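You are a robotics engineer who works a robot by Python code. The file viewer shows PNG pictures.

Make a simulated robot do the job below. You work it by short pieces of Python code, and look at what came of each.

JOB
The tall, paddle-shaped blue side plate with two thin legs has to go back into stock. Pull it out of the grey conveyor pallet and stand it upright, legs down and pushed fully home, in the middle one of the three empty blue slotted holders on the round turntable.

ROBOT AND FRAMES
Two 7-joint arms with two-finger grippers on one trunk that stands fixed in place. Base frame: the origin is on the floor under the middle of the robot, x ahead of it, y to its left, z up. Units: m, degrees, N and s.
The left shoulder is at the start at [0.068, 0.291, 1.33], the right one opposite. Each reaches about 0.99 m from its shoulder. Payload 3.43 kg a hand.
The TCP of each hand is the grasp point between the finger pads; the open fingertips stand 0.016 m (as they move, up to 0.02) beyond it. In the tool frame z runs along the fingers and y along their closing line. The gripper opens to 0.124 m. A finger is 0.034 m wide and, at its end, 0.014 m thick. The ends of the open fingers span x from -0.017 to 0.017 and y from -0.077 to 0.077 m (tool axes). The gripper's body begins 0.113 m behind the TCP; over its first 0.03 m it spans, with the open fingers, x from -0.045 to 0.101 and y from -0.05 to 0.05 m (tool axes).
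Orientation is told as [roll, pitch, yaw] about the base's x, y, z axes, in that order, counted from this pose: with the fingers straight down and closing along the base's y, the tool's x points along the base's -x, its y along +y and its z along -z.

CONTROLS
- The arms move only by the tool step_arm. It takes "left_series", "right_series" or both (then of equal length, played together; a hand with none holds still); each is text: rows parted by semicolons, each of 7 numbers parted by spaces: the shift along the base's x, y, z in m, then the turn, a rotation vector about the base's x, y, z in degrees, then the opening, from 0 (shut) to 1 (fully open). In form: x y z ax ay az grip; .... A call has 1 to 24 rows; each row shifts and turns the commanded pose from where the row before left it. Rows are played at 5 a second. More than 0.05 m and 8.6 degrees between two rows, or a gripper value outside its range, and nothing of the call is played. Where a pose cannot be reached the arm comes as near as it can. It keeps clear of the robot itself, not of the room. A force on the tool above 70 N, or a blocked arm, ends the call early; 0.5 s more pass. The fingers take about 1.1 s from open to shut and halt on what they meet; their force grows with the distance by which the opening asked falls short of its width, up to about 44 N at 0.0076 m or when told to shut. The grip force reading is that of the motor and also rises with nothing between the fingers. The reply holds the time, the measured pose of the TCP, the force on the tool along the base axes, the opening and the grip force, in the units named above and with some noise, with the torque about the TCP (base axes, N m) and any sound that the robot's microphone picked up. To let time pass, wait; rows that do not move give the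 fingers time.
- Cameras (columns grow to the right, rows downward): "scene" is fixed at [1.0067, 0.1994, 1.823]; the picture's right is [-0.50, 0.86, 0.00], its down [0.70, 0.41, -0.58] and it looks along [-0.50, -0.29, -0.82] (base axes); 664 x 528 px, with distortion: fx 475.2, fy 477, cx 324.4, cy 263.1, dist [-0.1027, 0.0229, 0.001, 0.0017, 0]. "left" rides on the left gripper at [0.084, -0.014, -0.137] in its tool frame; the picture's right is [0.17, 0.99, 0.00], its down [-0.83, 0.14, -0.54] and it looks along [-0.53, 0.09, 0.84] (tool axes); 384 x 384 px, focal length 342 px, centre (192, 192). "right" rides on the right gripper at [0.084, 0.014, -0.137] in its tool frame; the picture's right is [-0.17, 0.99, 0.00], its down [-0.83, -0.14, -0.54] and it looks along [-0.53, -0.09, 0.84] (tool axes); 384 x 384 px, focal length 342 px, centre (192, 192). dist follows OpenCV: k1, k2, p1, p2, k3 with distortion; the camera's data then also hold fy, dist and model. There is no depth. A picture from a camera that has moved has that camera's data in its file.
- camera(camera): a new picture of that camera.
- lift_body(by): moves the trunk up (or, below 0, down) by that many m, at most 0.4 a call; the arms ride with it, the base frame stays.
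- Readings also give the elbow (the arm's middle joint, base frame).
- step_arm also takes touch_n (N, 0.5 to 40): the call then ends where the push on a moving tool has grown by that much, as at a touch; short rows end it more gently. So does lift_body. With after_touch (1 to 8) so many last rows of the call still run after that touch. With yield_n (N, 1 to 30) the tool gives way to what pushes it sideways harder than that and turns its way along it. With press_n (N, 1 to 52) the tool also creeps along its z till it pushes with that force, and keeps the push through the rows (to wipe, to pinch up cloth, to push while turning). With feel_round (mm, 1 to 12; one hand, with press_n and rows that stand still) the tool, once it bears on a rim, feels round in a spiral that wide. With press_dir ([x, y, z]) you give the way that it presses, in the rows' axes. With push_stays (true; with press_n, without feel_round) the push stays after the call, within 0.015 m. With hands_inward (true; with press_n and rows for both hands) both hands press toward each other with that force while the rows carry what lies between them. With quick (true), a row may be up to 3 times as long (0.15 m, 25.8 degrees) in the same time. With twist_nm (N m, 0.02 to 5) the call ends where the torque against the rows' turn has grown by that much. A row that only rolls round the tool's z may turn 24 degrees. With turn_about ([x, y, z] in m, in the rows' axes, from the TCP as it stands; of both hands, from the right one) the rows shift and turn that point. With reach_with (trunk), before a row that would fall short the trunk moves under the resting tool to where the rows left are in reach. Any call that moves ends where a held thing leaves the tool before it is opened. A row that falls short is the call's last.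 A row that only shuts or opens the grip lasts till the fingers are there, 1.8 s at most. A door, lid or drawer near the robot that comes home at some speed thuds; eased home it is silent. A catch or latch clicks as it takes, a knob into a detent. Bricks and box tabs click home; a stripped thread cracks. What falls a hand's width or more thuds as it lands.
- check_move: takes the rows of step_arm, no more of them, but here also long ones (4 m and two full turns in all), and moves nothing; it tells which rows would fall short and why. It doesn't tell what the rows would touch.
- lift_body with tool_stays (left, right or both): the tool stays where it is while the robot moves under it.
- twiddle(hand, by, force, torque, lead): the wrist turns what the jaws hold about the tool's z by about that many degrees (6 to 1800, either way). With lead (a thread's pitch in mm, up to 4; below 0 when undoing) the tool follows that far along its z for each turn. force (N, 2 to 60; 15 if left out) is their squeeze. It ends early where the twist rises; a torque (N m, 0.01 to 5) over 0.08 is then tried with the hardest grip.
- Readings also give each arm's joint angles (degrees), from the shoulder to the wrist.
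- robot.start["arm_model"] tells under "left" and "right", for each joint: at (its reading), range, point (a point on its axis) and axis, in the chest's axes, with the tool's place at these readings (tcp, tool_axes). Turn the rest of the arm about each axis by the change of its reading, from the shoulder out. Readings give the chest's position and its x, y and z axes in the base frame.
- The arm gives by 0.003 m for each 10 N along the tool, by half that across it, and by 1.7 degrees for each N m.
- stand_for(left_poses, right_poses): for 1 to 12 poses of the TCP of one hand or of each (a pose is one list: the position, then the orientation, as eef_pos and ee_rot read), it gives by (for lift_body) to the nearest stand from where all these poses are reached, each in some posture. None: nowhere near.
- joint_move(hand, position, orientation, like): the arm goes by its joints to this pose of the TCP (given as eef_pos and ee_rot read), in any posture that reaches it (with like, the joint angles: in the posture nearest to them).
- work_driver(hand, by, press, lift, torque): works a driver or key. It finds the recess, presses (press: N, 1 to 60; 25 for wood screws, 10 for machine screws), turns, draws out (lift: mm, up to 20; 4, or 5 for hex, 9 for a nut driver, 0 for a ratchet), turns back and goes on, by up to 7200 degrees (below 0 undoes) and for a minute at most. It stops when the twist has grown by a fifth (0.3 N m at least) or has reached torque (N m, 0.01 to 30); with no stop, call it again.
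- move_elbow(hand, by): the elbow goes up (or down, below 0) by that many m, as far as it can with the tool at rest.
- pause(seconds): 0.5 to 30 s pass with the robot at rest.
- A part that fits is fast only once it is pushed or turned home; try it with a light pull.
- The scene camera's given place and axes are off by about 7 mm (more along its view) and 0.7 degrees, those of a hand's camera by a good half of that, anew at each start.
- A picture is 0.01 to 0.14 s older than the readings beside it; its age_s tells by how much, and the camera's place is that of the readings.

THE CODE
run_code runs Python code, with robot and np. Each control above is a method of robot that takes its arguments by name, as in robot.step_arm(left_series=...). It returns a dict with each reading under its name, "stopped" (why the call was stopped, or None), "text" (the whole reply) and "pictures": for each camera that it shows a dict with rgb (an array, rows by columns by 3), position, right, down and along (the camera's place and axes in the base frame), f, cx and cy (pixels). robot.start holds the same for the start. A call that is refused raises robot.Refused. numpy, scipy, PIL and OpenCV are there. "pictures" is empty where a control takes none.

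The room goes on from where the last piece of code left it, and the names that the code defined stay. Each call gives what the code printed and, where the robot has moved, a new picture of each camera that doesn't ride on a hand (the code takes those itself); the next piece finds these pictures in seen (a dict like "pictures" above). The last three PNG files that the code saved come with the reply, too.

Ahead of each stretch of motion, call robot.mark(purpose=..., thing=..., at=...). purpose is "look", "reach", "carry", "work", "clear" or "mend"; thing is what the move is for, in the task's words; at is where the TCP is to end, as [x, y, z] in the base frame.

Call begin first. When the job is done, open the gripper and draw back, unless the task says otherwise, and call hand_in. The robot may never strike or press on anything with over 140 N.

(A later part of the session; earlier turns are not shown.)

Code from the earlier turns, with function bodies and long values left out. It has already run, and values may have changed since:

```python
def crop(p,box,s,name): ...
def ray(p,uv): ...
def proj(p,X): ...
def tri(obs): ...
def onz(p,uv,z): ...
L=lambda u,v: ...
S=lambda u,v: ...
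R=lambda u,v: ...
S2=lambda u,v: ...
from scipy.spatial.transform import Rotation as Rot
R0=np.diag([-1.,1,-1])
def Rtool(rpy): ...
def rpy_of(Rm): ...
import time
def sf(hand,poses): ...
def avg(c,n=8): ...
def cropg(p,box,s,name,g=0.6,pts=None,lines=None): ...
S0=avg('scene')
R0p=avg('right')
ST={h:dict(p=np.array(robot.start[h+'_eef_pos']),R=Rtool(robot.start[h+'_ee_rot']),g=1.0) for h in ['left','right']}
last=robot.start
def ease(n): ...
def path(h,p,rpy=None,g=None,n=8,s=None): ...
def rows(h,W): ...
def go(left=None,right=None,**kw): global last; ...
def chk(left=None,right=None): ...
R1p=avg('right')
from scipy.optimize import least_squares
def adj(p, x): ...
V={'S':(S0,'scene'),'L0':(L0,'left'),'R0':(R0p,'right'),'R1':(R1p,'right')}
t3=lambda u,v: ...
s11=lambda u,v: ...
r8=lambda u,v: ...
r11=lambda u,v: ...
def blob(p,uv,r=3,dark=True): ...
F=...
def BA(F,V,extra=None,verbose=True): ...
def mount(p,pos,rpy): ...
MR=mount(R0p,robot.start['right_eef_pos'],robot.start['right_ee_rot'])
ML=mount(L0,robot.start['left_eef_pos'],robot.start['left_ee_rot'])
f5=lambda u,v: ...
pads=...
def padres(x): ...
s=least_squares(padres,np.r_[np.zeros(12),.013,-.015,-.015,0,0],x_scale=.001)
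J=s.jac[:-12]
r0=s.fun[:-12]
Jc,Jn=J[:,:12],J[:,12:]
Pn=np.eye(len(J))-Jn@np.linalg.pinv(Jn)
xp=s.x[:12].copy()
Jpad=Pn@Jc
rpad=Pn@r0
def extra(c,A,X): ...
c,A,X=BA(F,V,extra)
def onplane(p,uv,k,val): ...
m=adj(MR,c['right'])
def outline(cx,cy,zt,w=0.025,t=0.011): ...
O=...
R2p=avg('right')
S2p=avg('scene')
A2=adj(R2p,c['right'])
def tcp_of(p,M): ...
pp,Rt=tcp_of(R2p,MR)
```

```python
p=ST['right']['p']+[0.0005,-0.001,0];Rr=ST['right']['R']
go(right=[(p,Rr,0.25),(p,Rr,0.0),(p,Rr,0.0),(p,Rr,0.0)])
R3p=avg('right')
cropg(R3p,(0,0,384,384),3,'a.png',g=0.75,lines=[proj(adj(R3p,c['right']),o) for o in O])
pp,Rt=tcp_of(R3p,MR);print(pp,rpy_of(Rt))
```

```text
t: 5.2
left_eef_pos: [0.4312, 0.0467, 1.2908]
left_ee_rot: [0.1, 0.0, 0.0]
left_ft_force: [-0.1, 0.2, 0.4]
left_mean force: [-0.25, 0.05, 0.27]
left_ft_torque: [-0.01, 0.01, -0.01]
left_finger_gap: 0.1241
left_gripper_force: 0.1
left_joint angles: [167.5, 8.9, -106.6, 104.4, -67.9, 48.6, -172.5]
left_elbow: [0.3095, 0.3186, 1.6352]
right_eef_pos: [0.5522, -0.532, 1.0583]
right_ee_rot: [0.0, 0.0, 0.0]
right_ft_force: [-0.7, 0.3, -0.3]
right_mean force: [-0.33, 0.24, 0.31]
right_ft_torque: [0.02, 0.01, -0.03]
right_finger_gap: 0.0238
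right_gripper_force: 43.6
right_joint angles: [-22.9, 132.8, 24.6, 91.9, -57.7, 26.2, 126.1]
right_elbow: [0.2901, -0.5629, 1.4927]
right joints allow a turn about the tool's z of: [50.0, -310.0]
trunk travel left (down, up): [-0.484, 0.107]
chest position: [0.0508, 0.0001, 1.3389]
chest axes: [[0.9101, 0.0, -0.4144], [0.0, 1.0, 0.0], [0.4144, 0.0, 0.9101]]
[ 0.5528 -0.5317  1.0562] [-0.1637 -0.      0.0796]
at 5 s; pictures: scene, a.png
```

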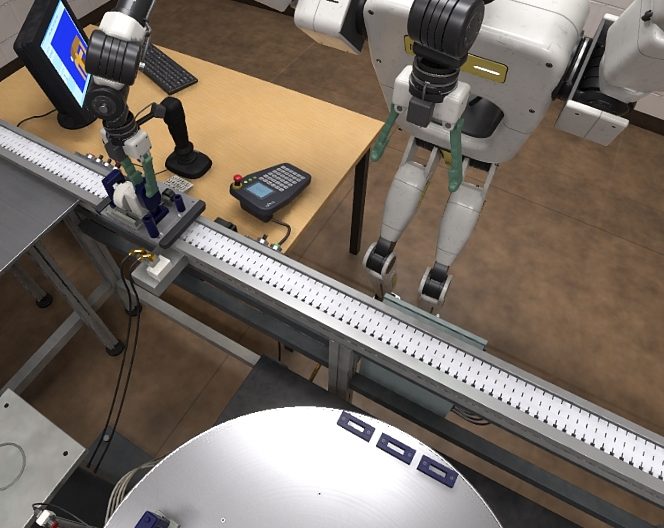

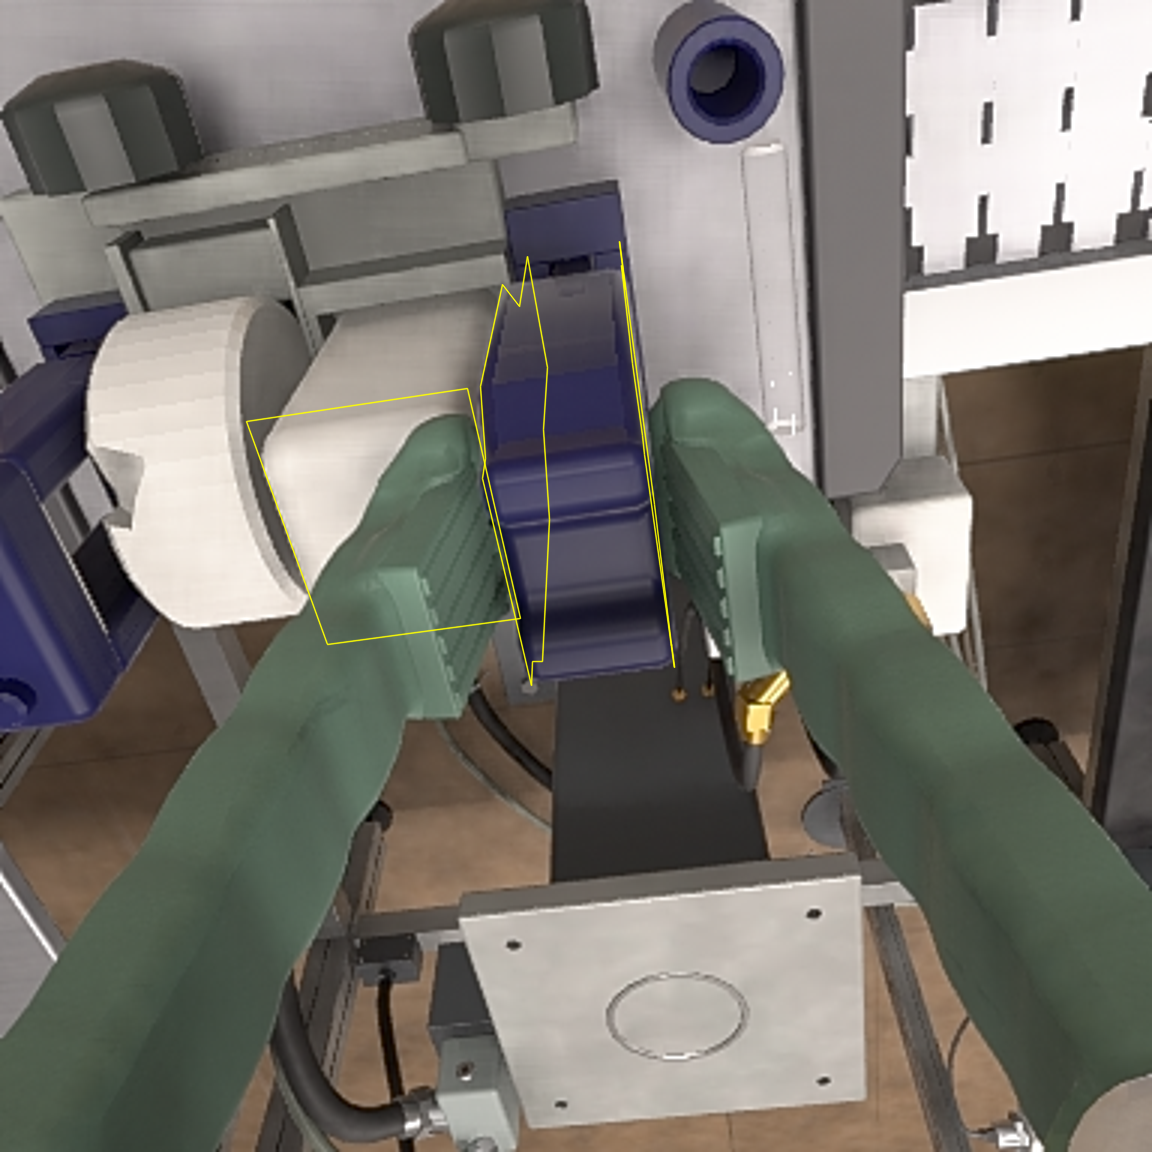

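```python
GR=last
PIT=-55
def lgrasp(H,yaw,pit=PIT,back=0.0,dz=0.038):
    Rl=Rtool([0,pit,yaw-90]);return np.array(H)-[0,0,dz]-Rl[:,2]*(0.004+back),Rl
for H,yaw in [([0.52,-0.10,1.17],0),([0.55,-0.10,1.17],30),([0.56,-0.08,1.17],45),([0.56,-0.02,1.17],45),([0.57,-0.05,1.17],60),([0.57,0.0,1.17],90)]:
    print('---',H,yaw)
    p0=ST['right']['p'];Rh=Rtool([0,0,yaw])
    Wr=[(p0+[0,0,0.11],Rr,0),(np.array(H),Rh,0),(np.array(H),Rh,0)]
    a,Rl=lgrasp(H,yaw,back=0.08);b,_=lgrasp(H,yaw)
    Wl=[(ST['left']['p'],ST['left']['R'],1),(a,Rl,0.7),(b,Rl,0.7)]
    try: chk(left=Wl,right=Wr)
    except Exception as e: print(e)
```

```text
--- [0.52, -0.1, 1.17] 0
left hand would fall short: row 2, 3 (row 2: joint 1, 7 at its end (1 is at the shoulder); short by 0.148 m and 94.0 degrees; another posture of the arm reaches the last pose; with reach_with the robot looks for a place from which the rows are in reach)
right hand would fall short: row 2, 3 (row 2: joint 2, 5 at its end (1 is at the shoulder); short by 0.145 m and 0.0 degrees; another posture of the arm reaches the last pose; with reach_with the robot looks for a place from which the rows are in reach)
--- [0.55, -0.1, 1.17] 30
left hand would fall short: row 2, 3 (row 2: joint 1, 7 at its end (1 is at the shoulder); short by 0.129 m and 63.0 degrees; another posture of the arm reaches the last pose; with reach_with the robot looks for a place from which the rows are in reach)
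right hand would fall short: row 2, 3 (row 2: joint 2, 5 at its end (1 is at the shoulder); short by 0.163 m and 11.0 degrees; another posture of the arm reaches the last pose; with reach_with the robot looks for a place from which the rows are in reach)
--- [0.56, -0.08, 1.17] 45
left hand would fall short: row 2, 3 (row 2: joint 1, 7 at its end (1 is at the shoulder); short by 0.086 m and 38.0 degrees; another posture of the arm reaches the last pose; with reach_with the robot looks for a place from which the rows are in reach)
right hand would fall short: row 2, 3 (row 2: joint 2, 5 at its end (1 is at the shoulder); short by 0.189 m and 19.0 degrees; another posture of the arm reaches the last pose; with reach_with the robot looks for a place from which the rows are in reach)
--- [0.56, -0.02, 1.17] 45
left hand would fall short: row 2, 3 (row 2: joint 1, 7 at its end (1 is at the shoulder); short by 0.088 m and 44.0 degrees; another posture of the arm reaches the last pose; with reach_with the robot looks for a place from which the rows are in reach)
right hand would fall short: row 2, 3 (row 2: joint 2, 5 at its end (1 is at the shoulder); short by 0.246 m and 21.0 degrees; another posture of the arm reaches the last pose; with reach_with the robot looks for a place from which the rows are in reach)
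--- [0.57, -0.05, 1.17] 60
left hand would fall short: row 3 (row 3: the arm would meet the robot's body; short by 0.067 m and 0.0 degrees; another posture of the arm reaches the last pose; with reach_with the robot looks for a place from which the rows are in reach)
right hand would fall short: row 2, 3 (row 2: joint 2, 5 at its end (1 is at the shoulder); short by 0.224 m and 28.0 degrees; another posture of the arm reaches the last pose; with reach_with the robot looks for a place from which the rows are in reach)
--- [0.57, 0.0, 1.17] 90
left hand would fall short: row 2, 3 (row 2: the arm would meet the robot's body; short by 0.029 m and 12.0 degrees; another posture of the arm reaches the last pose; with reach_with the robot looks for a place from which the rows are in reach)
right hand would fall short: row 2, 3 (row 2: joint 2, 5 at its end (1 is at the shoulder); short by 0.273 m and 46.0 degrees; another posture of the arm reaches the last pose; with reach_with the robot looks for a place from which the rows are in reach)
at 5 s; pictures: scene
```

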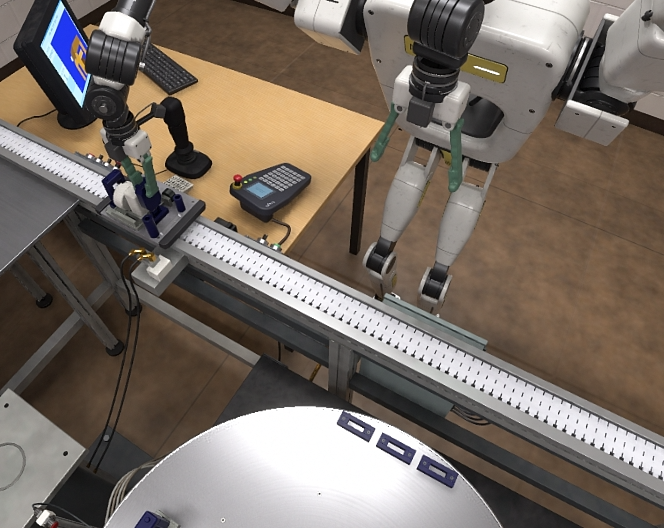

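```python
AM=robot.start['arm_model']
def rod(a,t):
    K=np.array([[0,-a[2],a[1]],[a[2],0,-a[0]],[-a[1],a[0],0]]);return np.eye(3)+np.sin(t)*K+(1-np.cos(t))*K@K
CH=[np.array(last['chest position']),np.array(last['chest axes']).T]
MM={h:dict(at=np.array(AM[h]['at']),rg=np.array(AM[h]['range']),pt=np.array(AM[h]['point']),ax=np.array([np.array(a)/np.linalg.norm(a) for a in AM[h]['axis']]),tcp=np.array(AM[h]['tcp']),R=np.array(AM[h]['tool_axes']).T) for h in AM}
def fk(h,q):
    m=MM[h];Rm=CH[1].copy();t=CH[0].copy();pts=[];axs=[]
    for i in range(7):
        pts.append(Rm@m['pt'][i]+t);axs.append(Rm@m['ax'][i])
        Ri=rod(m['ax'][i],np.radians(q[i]-m['at'][i]));t=t+Rm@(m['pt'][i]-Ri@m['pt'][i]);Rm=Rm@Ri
    return Rm@m['tcp']+t,Rm@m['R'],np.array(pts),np.array(axs)
for h in AM:
    p,Rm,pts,_=fk(h,last[h+'_joint angles']);print(p,rpy_of(Rm),pts[3])
def rv(Rm):
    v=np.array([Rm[2,1]-Rm[1,2],Rm[0,2]-Rm[2,0],Rm[1,0]-Rm[0,1]])/2;s=np.linalg.norm(v);cth=(np.trace(Rm)-1)/2
    return v*(np.arctan2(s,cth)/s if s>1e-9 else 1)
def ik(h,p,Rm,q0,it=60,center=0.0,mg=2):
    q=np.array(q0,float);rg=MM[h]['rg'];lo,hi=rg[:,0]+mg,rg[:,1]-mg
    for k in range(it):
        pc,Rc,pts,ax=fk(h,q);e=np.r_[p-pc,0.3*rv(Rm@Rc.T)]
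        J=np.vstack([np.cross(ax,pc-pts).T,0.3*ax.T]);free=np.ones(7,bool)
        z=center*(np.exp(-(q-rg[:,0])/15)-np.exp(-(rg[:,1]-q)/15)) if k<it-4 else np.zeros(7)
        for _ in range(3):
            Jf=J*free;Ji=Jf.T@np.linalg.inv(Jf@Jf.T+1e-4*np.eye(6));dq=Ji@e+(np.eye(7)-Ji@Jf)@(z*free)
            dq=np.degrees(dq);dq*=min(1,15/(np.abs(dq).max()+1e-9))
            bad=((q<=lo+1e-6)&(dq<0))|((q>=hi-1e-6)&(dq>0))
            if not bad.any():break
            free&=~bad
        q=np.clip(q+dq,lo,hi)
        if center==0 and np.linalg.norm(e)<1e-4:break
    pc,Rc,pts,ax=fk(h,q)
    return q,np.linalg.norm(np.r_[p-pc,0.3*rv(Rm@Rc.T)]),pts
def follow(h,q,poses,n=10):
    out=[];worst=0
    for p,Rm in poses:
        p0,R0_,_,_=fk(h,q);v=Rot.from_matrix(Rm@R0_.T).as_rotvec()
        for k in np.linspace(0,1,n+1)[1:]:
            q,e,pts=ik(h,p0+(p-p0)*k,Rot.from_rotvec(v*k).as_matrix()@R0_,q,it=9,center=0.15);worst=max(worst,e)
        rg=MM[h]['rg'];out.append((np.round(q),round(worst,4),round(np.minimum(q-rg[:,0],rg[:,1]-q).min()),np.round(pts[3],2)))
    return out
qL=np.array(last['left_joint angles']);qR=np.array(last['right_joint angles'])
PL=np.array([0.762,0.208,1.05])
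for pit in [-40,-50,-55,-60]:
    print(pit,follow('left',qL,[(PL+[0,0,0.05],Rtool([0,pit,0])),(PL,Rtool([0,pit,0]))]))
    chk(left=[(PL+[0,0,0.05],Rtool([0,pit,0]),1),(PL,Rtool([0,pit,0]),1)])
```

```text
[0.433  0.0468 1.2904] [-0.0342 -0.0781  0.0288] [0.3079 0.3202 1.6326]
[ 0.5536 -0.5322  1.0589] [-0.0963 -0.1855  0.0325] [ 0.2884 -0.5641  1.4928]
-40 [(array([ 150.,    5., -145.,  100.,  -42.,  -16., -170.]), np.float64(0.0672), 2, array([0.4 , 0.31, 1.53])), (array([ 144.,    4., -145.,   98.,  -43.,  -21., -170.]), np.float64(0.0681), 2, array([0.42, 0.3 , 1.5 ]))]
left hand would fall short: row 1, 2 (row 1: joint 1, 7 at its end (1 is at the shoulder); short by 0.3 m and 29.0 degrees; another posture of the arm reaches the last pose; with reach_with the robot looks for a place from which the rows are in reach)
-50 [(array([ 148.,    6., -145.,  103.,  -43.,  -30., -170.]), np.float64(0.0511), 2, array([0.41, 0.31, 1.52])), (array([ 141.,    5., -145.,  101.,  -44.,  -34., -170.]), np.float64(0.0529), 2, array([0.42, 0.31, 1.48]))]
left hand would fall short: row 1, 2 (row 1: joint 3, 7 at its end (1 is at the shoulder); short by 0.148 m and 18.0 degrees; another posture of the arm reaches the last pose; with reach_with the robot looks for a place from which the rows are in reach)
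-55 [(array([ 146.,    6., -145.,  104.,  -44.,  -37., -170.]), np.float64(0.044), 2, array([0.41, 0.32, 1.51])), (array([ 140.,    6., -145.,  102.,  -44.,  -41., -170.]), np.float64(0.0463), 2, array([0.43, 0.31, 1.47]))]
left hand would fall short: row 1, 2 (row 1: joint 3, 7 at its end (1 is at the shoulder); short by 0.128 m and 16.0 degrees; another posture of the arm reaches the last pose; with reach_with the robot looks for a place from which the rows are in reach)
-60 [(array([ 144.,    7., -145.,  105.,  -45.,  -44., -170.]), np.float64(0.0377), 2, array([0.42, 0.32, 1.5 ])), (array([ 138.,    6., -145.,  102.,  -45.,  -48., -170.]), np.float64(0.0406), 2, array([0.43, 0.32, 1.46]))]
left hand would fall short: row 1, 2 (row 1: joint 3, 7 at its end (1 is at the shoulder); short by 0.105 m and 15.0 degrees; another posture of the arm reaches the last pose; with reach_with the robot looks for a place from which the rows are in reach)
at 5 s; pictures: scene
```

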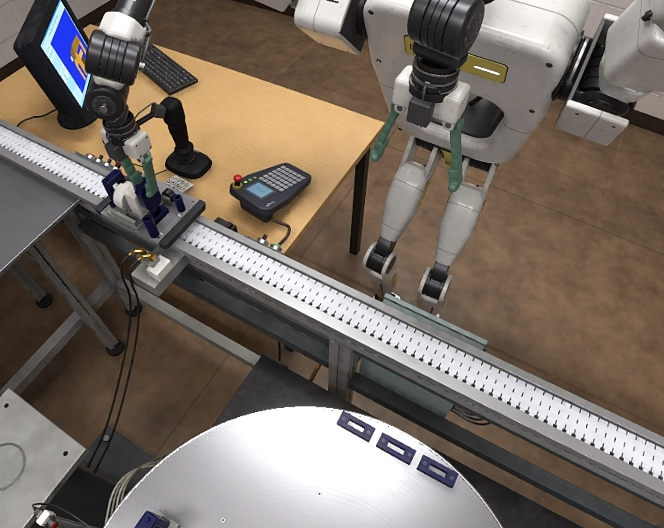

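```python
rng=np.random.default_rng(0)
Z180=np.diag([-1.,-1,1])
def sols(h,p,Rm,n=25):
    rg=MM[h]['rg'];out=[]
    for i in range(n):
        q,e,pts=ik(h,np.array(p),Rm,rng.uniform(rg[:,0],rg[:,1]),it=50)
        if e<1e-3:
            q,e,pts=ik(h,np.array(p),Rm,q,it=50,center=0.4)
            if e<1e-3 and all(np.abs(q-o[0]).max()>30 for o in out): out.append((np.round(q),round(np.minimum(q-rg[:,0],rg[:,1]-q).min()),np.round(pts[3],2)))
    return out
t0=time.time()
for pit in [-55,-75]:
    for nm,Z in (('below',np.eye(3)),('top',Z180)):
        print(pit,nm)
        for s_ in sols('left',PL,Rtool([0,pit,0])@Z):print('  ',s_)
print(time.time()-t0)
for H in [[0.55,-0.25,1.15],[0.55,-0.15,1.15],[0.5,-0.15,1.15],[0.5,-0.05,1.15]]:
    for roll in [0,20,35,50]:
        print(H,roll,follow('right',qR,[(ST['right']['p']+[0,0,.1],Rr),(np.array(H),Rtool([roll,0,0]))],n=6)[-1])
```

```text
-55 below
   (array([ 54.,  10., -23., 101.,   5., -74.,  21.]), 33, array([0.28, 0.35, 1.01]))
   (array([ 97.,  36., -79.,  99., -48., -57., 123.]), 36, array([0.39, 0.49, 1.24]))
   (array([ 69.,  26., -39., 100., -40., -70.,  82.]), 44, array([0.33, 0.44, 1.09]))
-55 top
   (array([107.,  35., -93.,  99., -47., -53., -47.]), 37, array([0.4 , 0.49, 1.29]))
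   (array([ 52.,  -9., -12., 100.,  41., -69., 148.]), 14, array([0.27, 0.22, 1.01]))
-75 below
   (array([ 50.,  19., -39., 102.,  28., -49.,  18.]), 42, array([0.25, 0.4 , 1.01]))
   (array([ 87.,  38., -93., 102.,  31., -61.,  65.]), 42, array([0.35, 0.5 , 1.18]))
-75 top
   (array([  89.,   38.,  -96.,  102.,   31.,  -61., -112.]), 42, array([0.36, 0.5 , 1.19]))
   (array([ 40., -13.,  -4., 103.,  13., -42., 162.]), 10, array([0.2 , 0.2 , 0.98]))
1.5071957111358643
[0.55, -0.25, 1.15] 0 (array([-37., 145.,  72., 104., -82.,  22., 157.]), np.float64(0.012), 2, array([ 0.37, -0.49,  1.48]))
[0.55, -0.25, 1.15] 20 (array([-27., 138.,  53., 106., -54.,  34., 157.]), np.float64(0.0), 9, array([ 0.32, -0.53,  1.5 ]))
[0.55, -0.25, 1.15] 35 (array([-30., 128.,  52., 105., -43.,  38., 155.]), np.float64(0.0), 17, array([ 0.29, -0.58,  1.47]))
[0.55, -0.25, 1.15] 50 (array([-36., 121.,  53., 104., -31.,  44., 154.]), np.float64(0.0), 18, array([ 0.27, -0.61,  1.42]))
[0.55, -0.15, 1.15] 0 (array([-45., 145.,  86., 109., -82.,  17., 166.]), np.float64(0.0647), 2, array([ 0.38, -0.49,  1.45]))
[0.55, -0.15, 1.15] 20 (array([-40., 145.,  74., 104., -63.,  27., 166.]), np.float64(0.0), 2, array([ 0.37, -0.49,  1.47]))
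[0.55, -0.15, 1.15] 35 (array([-38., 136.,  64., 108., -43.,  30., 166.]), np.float64(0.0), 6, array([ 0.34, -0.54,  1.46]))
[0.55, -0.15, 1.15] 50 (array([-43., 129.,  62., 108., -28.,  33., 164.]), np.float64(0.0), 8, array([ 0.32, -0.57,  1.42]))
[0.5, -0.15, 1.15] 0 (array([-43., 145.,  85., 115., -82.,  20., 170.]), np.float64(0.053), 2, array([ 0.38, -0.49,  1.45]))
[0.5, -0.15, 1.15] 20 (array([-51., 140.,  94., 114., -77.,  20., 170.]), np.float64(0.0), 2, array([ 0.38, -0.51,  1.41]))
[0.5, -0.15, 1.15] 35 (array([-38., 131.,  67., 118., -45.,  26., 170.]), np.float64(0.0), 2, array([ 0.32, -0.56,  1.45]))
[0.5, -0.15, 1.15] 50 (array([-39., 124.,  58., 118., -26.,  29., 167.]), np.float64(0.0), 5, array([ 0.29, -0.59,  1.42]))
[0.5, -0.05, 1.15] 0 (array([-53., 145.,  96., 115., -82.,  16., 170.]), np.float64(0.1219), 2, array([ 0.39, -0.49,  1.41]))
[0.5, -0.05, 1.15] 20 (array([-61., 145., 104., 111., -79.,  14., 170.]), np.float64(0.0573), 2, array([ 0.4 , -0.49,  1.37]))
[0.5, -0.05, 1.15] 35 (array([-64., 145., 104., 111., -69.,  15., 170.]), np.float64(0.0124), 2, array([ 0.4 , -0.49,  1.35]))
[0.5, -0.05, 1.15] 50 (array([-64., 134.,  94., 117., -45.,  16., 170.]), np.float64(0.0005), 2, array([ 0.36, -0.54,  1.34]))
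at 5 s; pictures: none, as the robot has not moved
```

```python
PIT=-75
RL_rel=Rtool([0,PIT,-90])@Z180
RPL=Rtool([0,PIT,0])@Z180
def hand_poses(H,e,back=0.0,dz=0.038):
    Q=Rot.from_euler('xyz',e,degrees=True).as_matrix();Rl=Q@RL_rel
    return Q@R0,np.array(H)+Q@[0,0,-dz]-Rl[:,2]*(0.002+back),Rl
res=[];t0=time.time()
for hx in [0.48,0.55]:
 for hy in [-0.2,-0.12]:
  for roll in [30,45]:
   for pit in [0,-20]:
    for yaw in [-15,0,15]:
        H=[hx,hy,1.14];e=[roll,pit,yaw]
        Rh,b,Rl=hand_poses(H,e);_,a,_=hand_poses(H,e,0.08)
        fr=follow('right',qR,[(ST['right']['p']+[0,0,.1],Rr),(np.array(H),Rh),(np.array(H)-Rh[:,2]*0.06,Rh)],n=4)
        fl=follow('left',qL,[(a,Rl),(b,Rl),(PL+[0,0,0.05],RPL)],n=6)
        res.append((min(fr[1][2],fl[0][2],fl[1][2])-1000*(fr[-1][1]+fl[-1][1]),H,e,fr[1],fl[0],fl[1],fl[2]))
res.sort(key=lambda r:-r[0]);print(time.time()-t0)
for r in res[:8]:print(*r,sep='\n   ')
```

```text
3.3721847534179688
23.0
   [0.55, -0.2, 1.14]
   [45, -20, 0]
   (array([-32., 121.,  49., 119., -23.,  18., 149.]), np.float64(0.0), 23, array([ 0.26, -0.61,  1.43]))
   (array([137.,   7., -96., 103., -54.,  -2., -84.]), np.float64(0.0), 30, array([0.43, 0.31, 1.47]))
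   (array([ 130.,    0., -100.,   94.,  -50.,   -6.,  -90.]), np.float64(0.0), 23, array([0.44, 0.26, 1.43]))
   (array([ 105.,   40., -107.,  107.,   12.,  -66.,  -89.]), np.float64(0.0), 37, array([0.38, 0.51, 1.27]))
20.0
   [0.48, -0.2, 1.14]
   [45, 0, 15]
   (array([-33., 127.,  52., 112., -34.,  44., 149.]), np.float64(0.0), 20, array([ 0.29, -0.58,  1.45]))
   (array([138.,   6., -93., 107., -56.,   7., -57.]), np.float64(0.0), 28, array([0.42, 0.3 , 1.48]))
   (array([132.,  -0., -99., 101., -51.,   1., -60.]), np.float64(0.0), 23, array([0.44, 0.26, 1.44]))
   (array([ 114.,   37., -117.,  107.,    6.,  -67.,  -74.]), np.float64(0.0), 30, array([0.39, 0.5 , 1.31]))
18.0
   [0.55, -0.2, 1.14]
   [45, -20, 15]
   (array([-35., 125.,  50., 109., -24.,  34., 137.]), np.float64(0.0), 22, array([ 0.29, -0.59,  1.44]))
   (array([141.,   1., -97., 106., -60.,  -8., -61.]), np.float64(0.0), 24, array([0.41, 0.26, 1.5 ]))
   (array([ 134.,   -5., -102.,   96.,  -55.,  -13.,  -68.]), np.float64(0.0), 18, array([0.43, 0.23, 1.45]))
   (array([ 115.,   37., -118.,  107.,    5.,  -67.,  -73.]), np.float64(0.0), 29, array([0.39, 0.5 , 1.32]))
17.0
   [0.55, -0.2, 1.14]
   [30, -20, 15]
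   (array([-28., 130.,  51., 116., -34.,  22., 142.]), np.float64(0.0), 17, array([ 0.29, -0.57,  1.48]))
   (array([129.,  13., -95., 116., -48., -24., -74.]), np.float64(0.0), 28, array([0.44, 0.34, 1.42]))
   (array([121.,   6., -97., 103., -44., -26., -84.]), np.float64(0.0), 29, array([0.45, 0.3 , 1.37]))
   (array([ 102.,   40., -103.,  107.,   14.,  -66.,  -93.]), np.float64(0.0), 37, array([0.37, 0.52, 1.26]))
16.0
   [0.48, -0.2, 1.14]
   [45, -20, 15]
   (array([-28., 119.,  45., 123., -24.,  28., 138.]), np.float64(0.0), 21, array([ 0.24, -0.62,  1.44]))
   (array([145.,  -2., -95., 116., -63., -10., -48.]), np.float64(0.0), 21, array([0.4 , 0.24, 1.52]))
   (array([ 137.,   -7., -101.,  107.,  -58.,  -16.,  -55.]), np.float64(0.0), 16, array([0.42, 0.21, 1.47]))
   (array([ 118.,   36., -121.,  107.,    2.,  -67.,  -67.]), np.float64(0.0), 26, array([0.4 , 0.49, 1.34]))
16.0
   [0.48, -0.12, 1.14]
   [45, -20, 15]
   (array([-35., 128.,  53., 125., -21.,  19., 147.]), np.float64(0.0), 19, array([ 0.3 , -0.58,  1.45]))
   (array([145.,  10., -96., 128., -62., -11., -48.]), np.float64(0.0), 16, array([0.4 , 0.32, 1.53]))
   (array([ 138.,    4., -103.,  119.,  -58.,  -18.,  -55.]), np.float64(0.0), 25, array([0.43, 0.29, 1.48]))
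   (array([ 113.,   38., -116.,  107.,    6.,  -67.,  -75.]), np.float64(0.0), 31, array([0.39, 0.5 , 1.31]))
15.0
   [0.48, -0.2, 1.14]
   [30, -20, 15]
   (array([-22., 125.,  47., 129., -34.,  16., 147.]), np.float64(0.0), 15, array([ 0.26, -0.59,  1.48]))
   (array([133.,   9., -95., 126., -53., -29., -59.]), np.float64(0.0), 18, array([0.44, 0.32, 1.45]))
   (array([124.,   3., -98., 114., -48., -33., -71.]), np.float64(0.0), 26, array([0.45, 0.28, 1.39]))
   (array([ 105.,   40., -106.,  107.,   13.,  -66.,  -89.]), np.float64(0.0), 37, array([0.38, 0.51, 1.27]))
15.0
   [0.55, -0.12, 1.14]
   [45, -20, 0]
   (array([-38., 130.,  56., 120., -22.,   9., 157.]), np.float64(0.0), 15, array([ 0.32, -0.57,  1.44]))
   (array([137.,  19., -97., 113., -54.,  -2., -87.]), np.float64(0.0), 30, array([0.42, 0.39, 1.47]))
   (array([ 130.,   12., -100.,  105.,  -50.,   -7.,  -92.]), np.float64(0.0), 34, array([0.44, 0.34, 1.42]))
   (array([ 102.,   40., -103.,  107.,   14.,  -66.,  -93.]), np.float64(0.0), 37, array([0.37, 0.52, 1.26]))
at 5 s; pictures: none, as the robot has not moved
```

```python
for H,e in [([0.53,-0.19,1.14],[45,-12,5]),([0.55,-0.19,1.14],[45,-20,0]),([0.53,-0.19,1.14],[45,0,0])]:
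    H=np.array(H);Rh,b,Rl=hand_poses(H,e);_,a,_=hand_poses(H,e,0.08)
    print('---',H,e,a,b,rpy_of(Rl))
    print(follow('right',qR,[(ST['right']['p']+[0,0,.1],Rr),(H,Rh),(H-Rh[:,2]*0.08,Rh)],n=4))
    print(follow('left',qL,[(a,Rl),(b,Rl),(PL+[0,0,0.05],RPL),(PL,RPL)],n=6))
    bk=(H-Rh[:,2]*0.1,Rh,0.4)
    Wr=[(ST['right']['p']+[0,0,.1],Rr,0),(H,Rh,0),(H,Rh,0),(H,Rh,0.4),bk,bk,bk]
    Wl=[(ST['left']['p'],ST['left']['R'],1),(a,Rl,.65),(b,Rl,.65),(b,Rl,.4),(b,Rl,.4),(PL+[0,0,0.05],RPL,.4),(PL,RPL,.4)]
    chk(left=Wl,right=Wr)
```

```text
--- [ 0.53 -0.19  1.14] [45, -12, 5] [ 0.5149 -0.1232  1.1832] [ 0.5328 -0.1618  1.1154] [-13.79    29.2797  88.1551]
[(array([-13., 137.,  22.,  90., -65.,  36., 122.]), np.float64(0.0), 10, array([ 0.27, -0.55,  1.54])), (array([-34., 124.,  52., 116., -27.,  28., 151.]), np.float64(0.0), 21, array([ 0.28, -0.6 ,  1.44])), (array([-25., 117.,  52., 114., -36.,  37., 148.]), np.float64(0.0), 24, array([ 0.23, -0.62,  1.45]))]
[(array([138.,   8., -96., 104., -55.,   3., -76.]), np.float64(0.0), 29, array([0.42, 0.31, 1.48])), (array([ 131.,    1., -100.,   96.,  -51.,   -2.,  -80.]), np.float64(0.0), 24, array([0.44, 0.27, 1.44])), (array([ 109.,   39., -110.,  107.,   10.,  -67.,  -83.]), np.float64(0.0), 37, array([0.38, 0.51, 1.29])), (array([ 102.,   37., -112.,  102.,   26.,  -64.,  -96.]), np.float64(0.0), 35, array([0.38, 0.5 , 1.25]))]
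every row is in reach
--- [ 0.55 -0.19  1.14] [45, -20, 0] [ 0.5349 -0.1221  1.1815] [ 0.5586 -0.1621  1.1164] [-22.7959  28.0243  78.8298]
[(array([-13., 137.,  22.,  90., -65.,  36., 122.]), np.float64(0.0), 10, array([ 0.27, -0.55,  1.54])), (array([-33., 122.,  50., 119., -23.,  17., 150.]), np.float64(0.0), 22, array([ 0.27, -0.6 ,  1.44])), (array([-22., 113.,  49., 120., -32.,  26., 148.]), np.float64(0.0), 24, array([ 0.21, -0.63,  1.43]))]
[(array([137.,   8., -96., 104., -54.,  -2., -84.]), np.float64(0.0), 30, array([0.43, 0.32, 1.47])), (array([ 130.,    2., -100.,   95.,  -50.,   -7.,  -90.]), np.float64(0.0), 25, array([0.44, 0.27, 1.43])), (array([ 105.,   40., -106.,  107.,   12.,  -66.,  -89.]), np.float64(0.0), 37, array([0.38, 0.51, 1.27])), (array([  99.,   37., -109.,  102.,   27.,  -64.,  -99.]), np.float64(0.0), 38, array([0.38, 0.5 , 1.24]))]
every row is in reach
--- [ 0.53 -0.19  1.14] [45, 0, 0] [ 0.53   -0.1221  1.1841] [ 0.53   -0.1621  1.1149] [ 0. 30. 90.]
[(array([-13., 137.,  22.,  90., -65.,  36., 122.]), np.float64(0.0), 10, array([ 0.27, -0.55,  1.54])), (array([-37., 126.,  56., 111., -32.,  34., 161.]), np.float64(0.0), 11, array([ 0.29, -0.59,  1.43])), (array([-30., 120.,  58., 108., -42.,  43., 157.]), np.float64(0.0), 15, array([ 0.26, -0.61,  1.44]))]
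[(array([136.,   7., -97.,  91., -54.,  22., -85.]), np.float64(0.0), 30, array([0.43, 0.31, 1.47])), (array([ 130.,    1., -101.,   87.,  -49.,   16.,  -86.]), np.float64(0.0), 24, array([0.44, 0.27, 1.43])), (array([ 107.,   39., -109.,  107.,   11.,  -67.,  -85.]), np.float64(0.0), 37, array([0.38, 0.51, 1.28])), (array([ 101.,   37., -111.,  102.,   27.,  -64.,  -97.]), np.float64(0.0), 36, array([0.38, 0.5 , 1.24]))]
every row is in reach
at 5 s; pictures: scene
```

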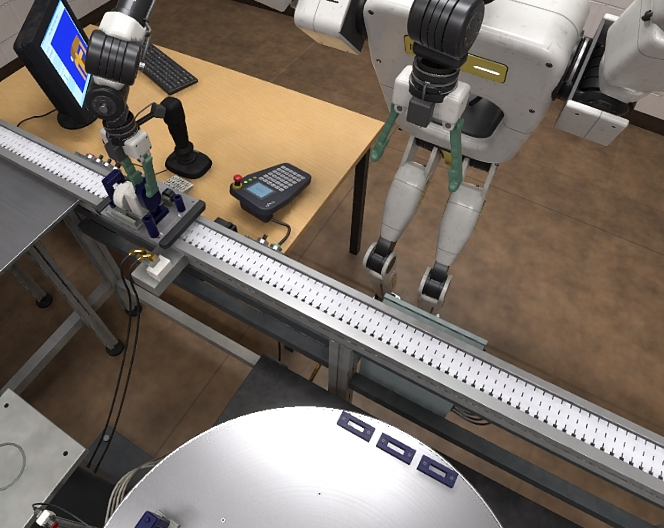

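```python
H=np.array([0.53,-0.19,1.14]);HE=[45,-12,5]
PG=ST['right']['p'].copy()
robot.mark(purpose='work',thing='blue side plate (pull out of the pallet)',at=list(PG+[0,0,0.025]))
r=go(right=path('right',PG+[0,0,0.025],s=np.array([0,.08,.2,.36,.56,.78,1])),touch_n=35)
R4p=avg('right');S4=avg('scene')
cropg(R4p,(0,0,384,384),3,'a.png',g=0.75,lines=[proj(adj(R3p,c['right']),o) for o in O])
cropg(S4,(90,130,190,240),9,'b.png')
```

```text
t: 7.0
left_eef_pos: [0.4313, 0.0467, 1.2908]
left_ee_rot: [0.1, 0.0, 0.0]
left_ft_force: [0.6, -0.2, 0.4]
left_ft_torque: [-0.01, -0.01, -0.01]
left_finger_gap: 0.1241
left_gripper_force: 0.0
left_joint angles: [167.5, 8.9, -106.6, 104.4, -67.9, 48.6, -172.5]
left_elbow: [0.3095, 0.3186, 1.6352]
right_eef_pos: [0.5532, -0.5316, 1.0831]
right_ee_rot: [-0.1, -0.2, 0.0]
right_ft_force: [0.5, 0.0, -0.8]
right_ft_torque: [0.04, 0.0, 0.01]
right_finger_gap: 0.0238
right_gripper_force: 43.5
right_joint angles: [-20.1, 133.4, 24.4, 91.7, -59.8, 28.3, 125.3]
right_elbow: [0.2789, -0.5628, 1.5052]
right joints allow a turn about the tool's z of: [50.0, -310.0]
trunk travel left (down, up): [-0.484, 0.107]
chest position: [0.0509, 0.0001, 1.3389]
chest axes: [[0.91, 0.0, -0.4145], [0.0, 1.0, 0.0], [0.4145, 0.0, 0.91]]
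at 7 s; pictures: scene, a.png, b.png
```

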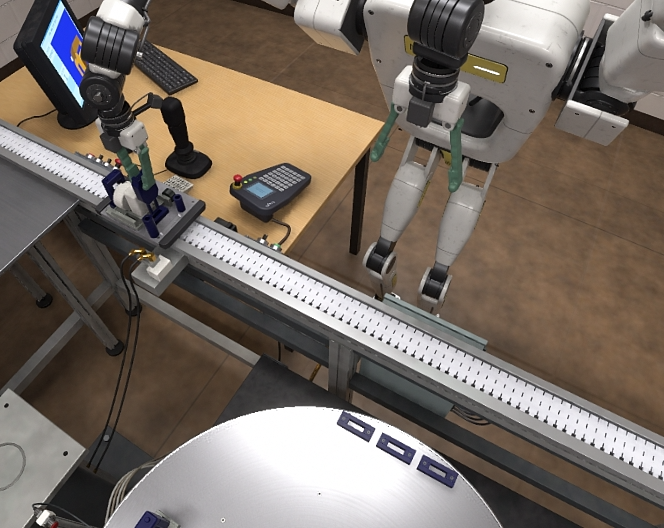

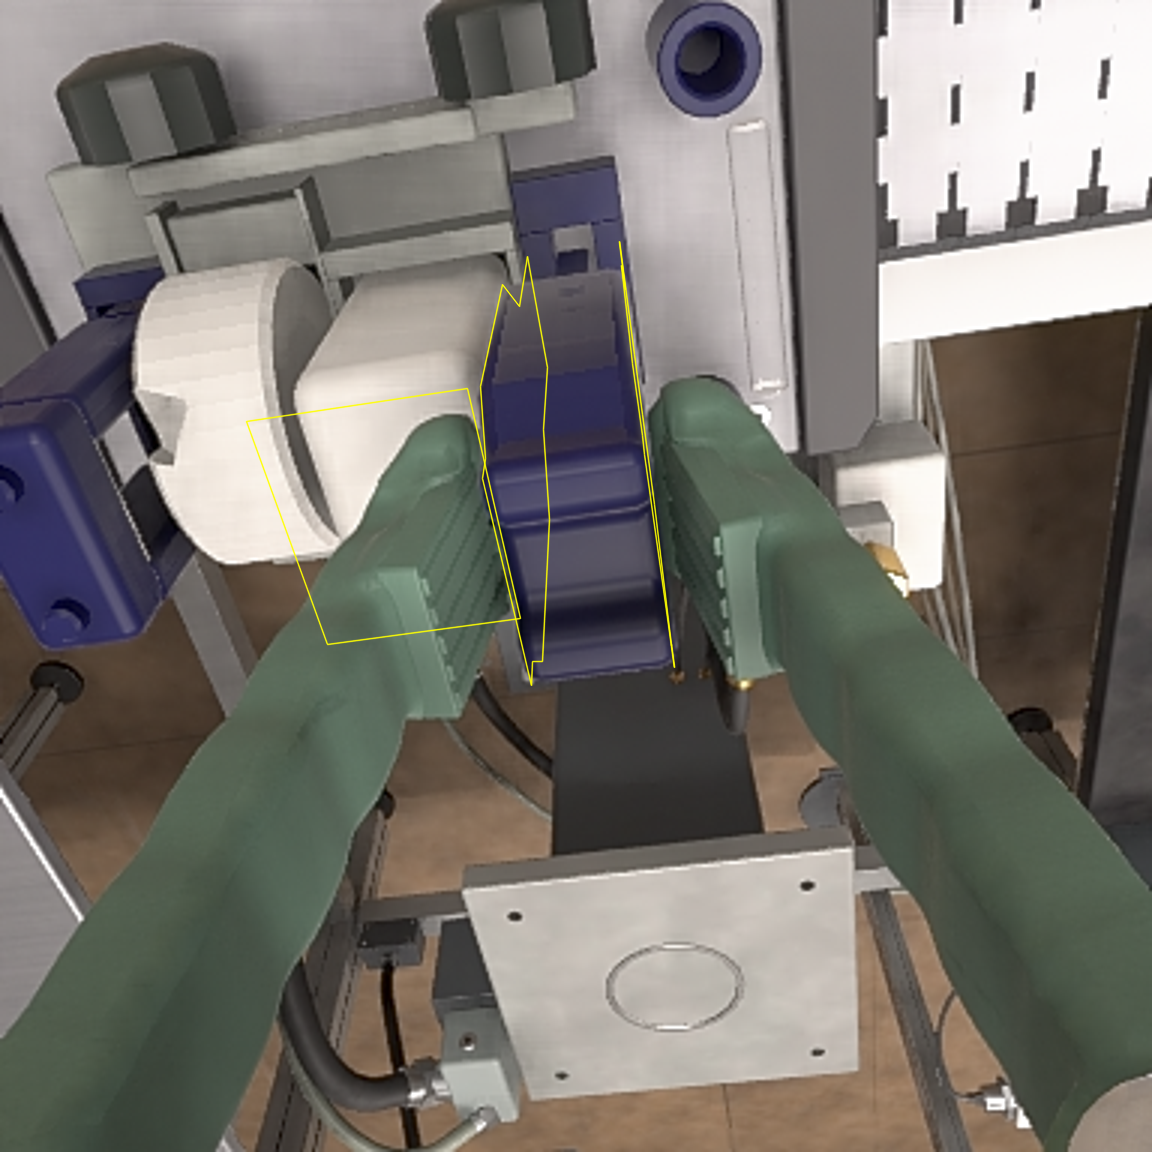

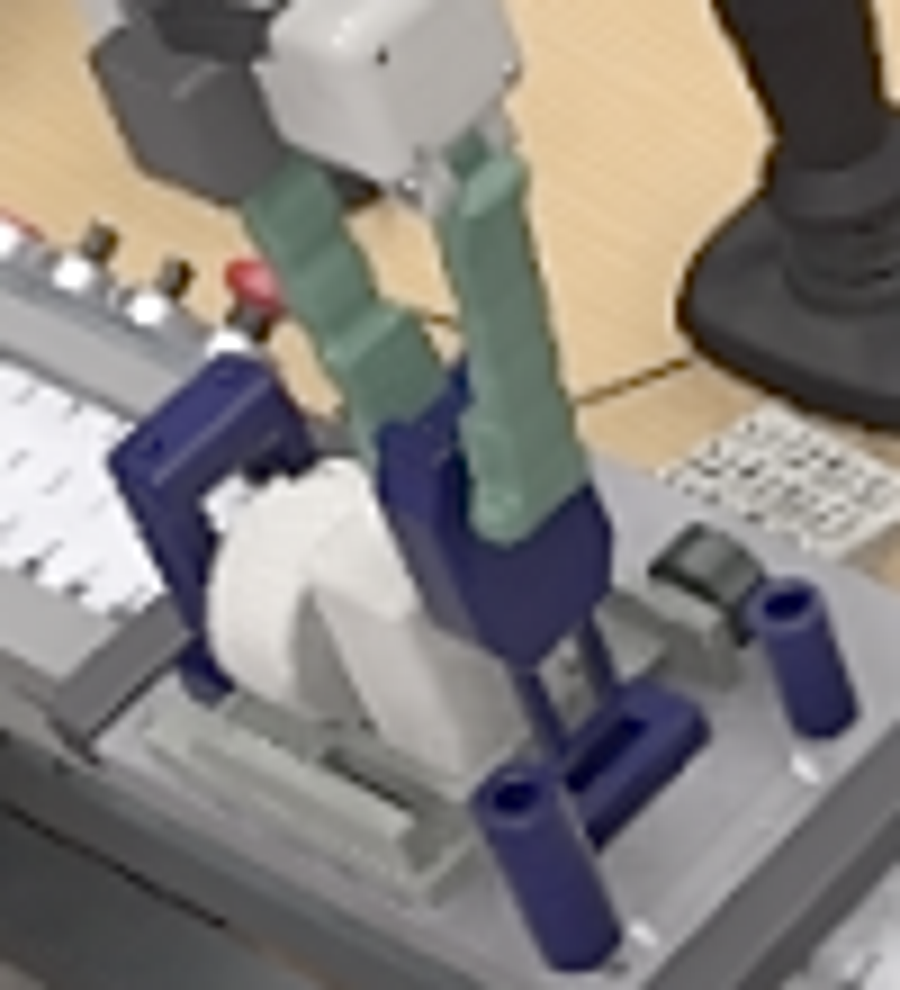

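```python
def bez(P,s):
    P=np.array(P);return (1-s)**3*P[0]+3*s*(1-s)**2*P[1]+3*s*s*(1-s)*P[2]+s**3*P[3]
def slerp(Ra,Rb,k): return Rot.from_rotvec(Rot.from_matrix(Rb@Ra.T).as_rotvec()*k).as_matrix()@Ra
sm=lambda t:(lambda u:3*u*u-2*u**3)(np.clip(t,0,1))
Rh,b,Rl=hand_poses(H,HE);_,a,_=hand_poses(H,HE,0.075)
n=19;p0=ST['right']['p'];T=np.arange(1,n+1)/n
Wr=[(bez([p0,p0+[0,0,0.13],H+[0,-0.15,0.02],H],sm(t)),slerp(Rr,Rh,sm((t-0.25)/0.75)),0.0) for t in T]
Wl=path('left',a,Rl,0.65,n=n)
print(np.array([w[0] for w in Wr]))
r=chk(left=Wl,right=Wr)
if 'every row' in r['text']:
    robot.mark(purpose='carry',thing='blue side plate (to the left hand)',at=list(H))
    go(left=Wl,right=Wr)
    L5=avg('left');R5p=avg('right');S5=avg('scene')
    cropg(L5,(0,0,384,384),3,'a.png',g=0.7);cropg(R5p,(0,0,384,384),3,'b.png',g=0.7);cropg(S5,(200,60,400,260),5,'c.png',g=0.7)
```

```text
[[ 0.5523 -0.5322  1.0851]
 [ 0.5522 -0.5317  1.0935]
 [ 0.552  -0.5297  1.1057]
 [ 0.5515 -0.525   1.1198]
 [ 0.5506 -0.5165  1.1339]
 [ 0.5492 -0.5031  1.1465]
 [ 0.5473 -0.4846  1.1565]
 [ 0.545  -0.4609  1.1633]
 [ 0.5425 -0.4328  1.1667]
 [ 0.5398 -0.4012  1.1671]
 [ 0.5373 -0.3676  1.165 ]
 [ 0.535  -0.3334  1.1613]
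 [ 0.5331 -0.3003  1.1567]
 [ 0.5317 -0.2696  1.152 ]
 [ 0.5308 -0.2427  1.1478]
 [ 0.5303 -0.2206  1.1444]
 [ 0.5301 -0.204   1.1419]
 [ 0.53   -0.1936  1.1405]
 [ 0.53   -0.19    1.14  ]]
every row is in reach
t: 11.1
left_eef_pos: [0.5167, -0.1241, 1.1783]
left_ee_rot: [-13.8, 29.5, 88.1]
left_ft_force: [-0.2, -0.4, 0.1]
left_ft_torque: [-0.02, 0.02, 0.01]
left_finger_gap: 0.0809
left_gripper_force: 0.1
left_joint angles: [136.1, 7.4, -94.5, 102.9, -56.0, 2.4, -76.8]
left_elbow: [0.427, 0.308, 1.4699]
right_eef_pos: [0.5309, -0.1888, 1.1425]
right_ee_rot: [44.8, -12.0, 4.9]
right_ft_force: [0.2, 0.2, -1.2]
right_ft_torque: [-0.02, -0.01, 0.0]
right_finger_gap: 0.0238
right_gripper_force: 43.5
right_joint angles: [-32.3, 124.7, 50.0, 115.3, -25.5, 27.8, 151.9]
right_elbow: [0.2806, -0.5933, 1.4453]
left joints allow a turn about the tool's z of: [110.0, -250.0]
right joints allow a turn about the tool's z of: [20.0, -330.0]
trunk travel left (down, up): [-0.484, 0.107]
chest position: [0.0508, 0.0004, 1.3391]
chest axes: [[0.9102, -0.0001, -0.4142], [0.0, 1.0, -0.0002], [0.4142, 0.0002, 0.9102]]
at 11 s; pictures: scene, a.png, b.png, c.png
```

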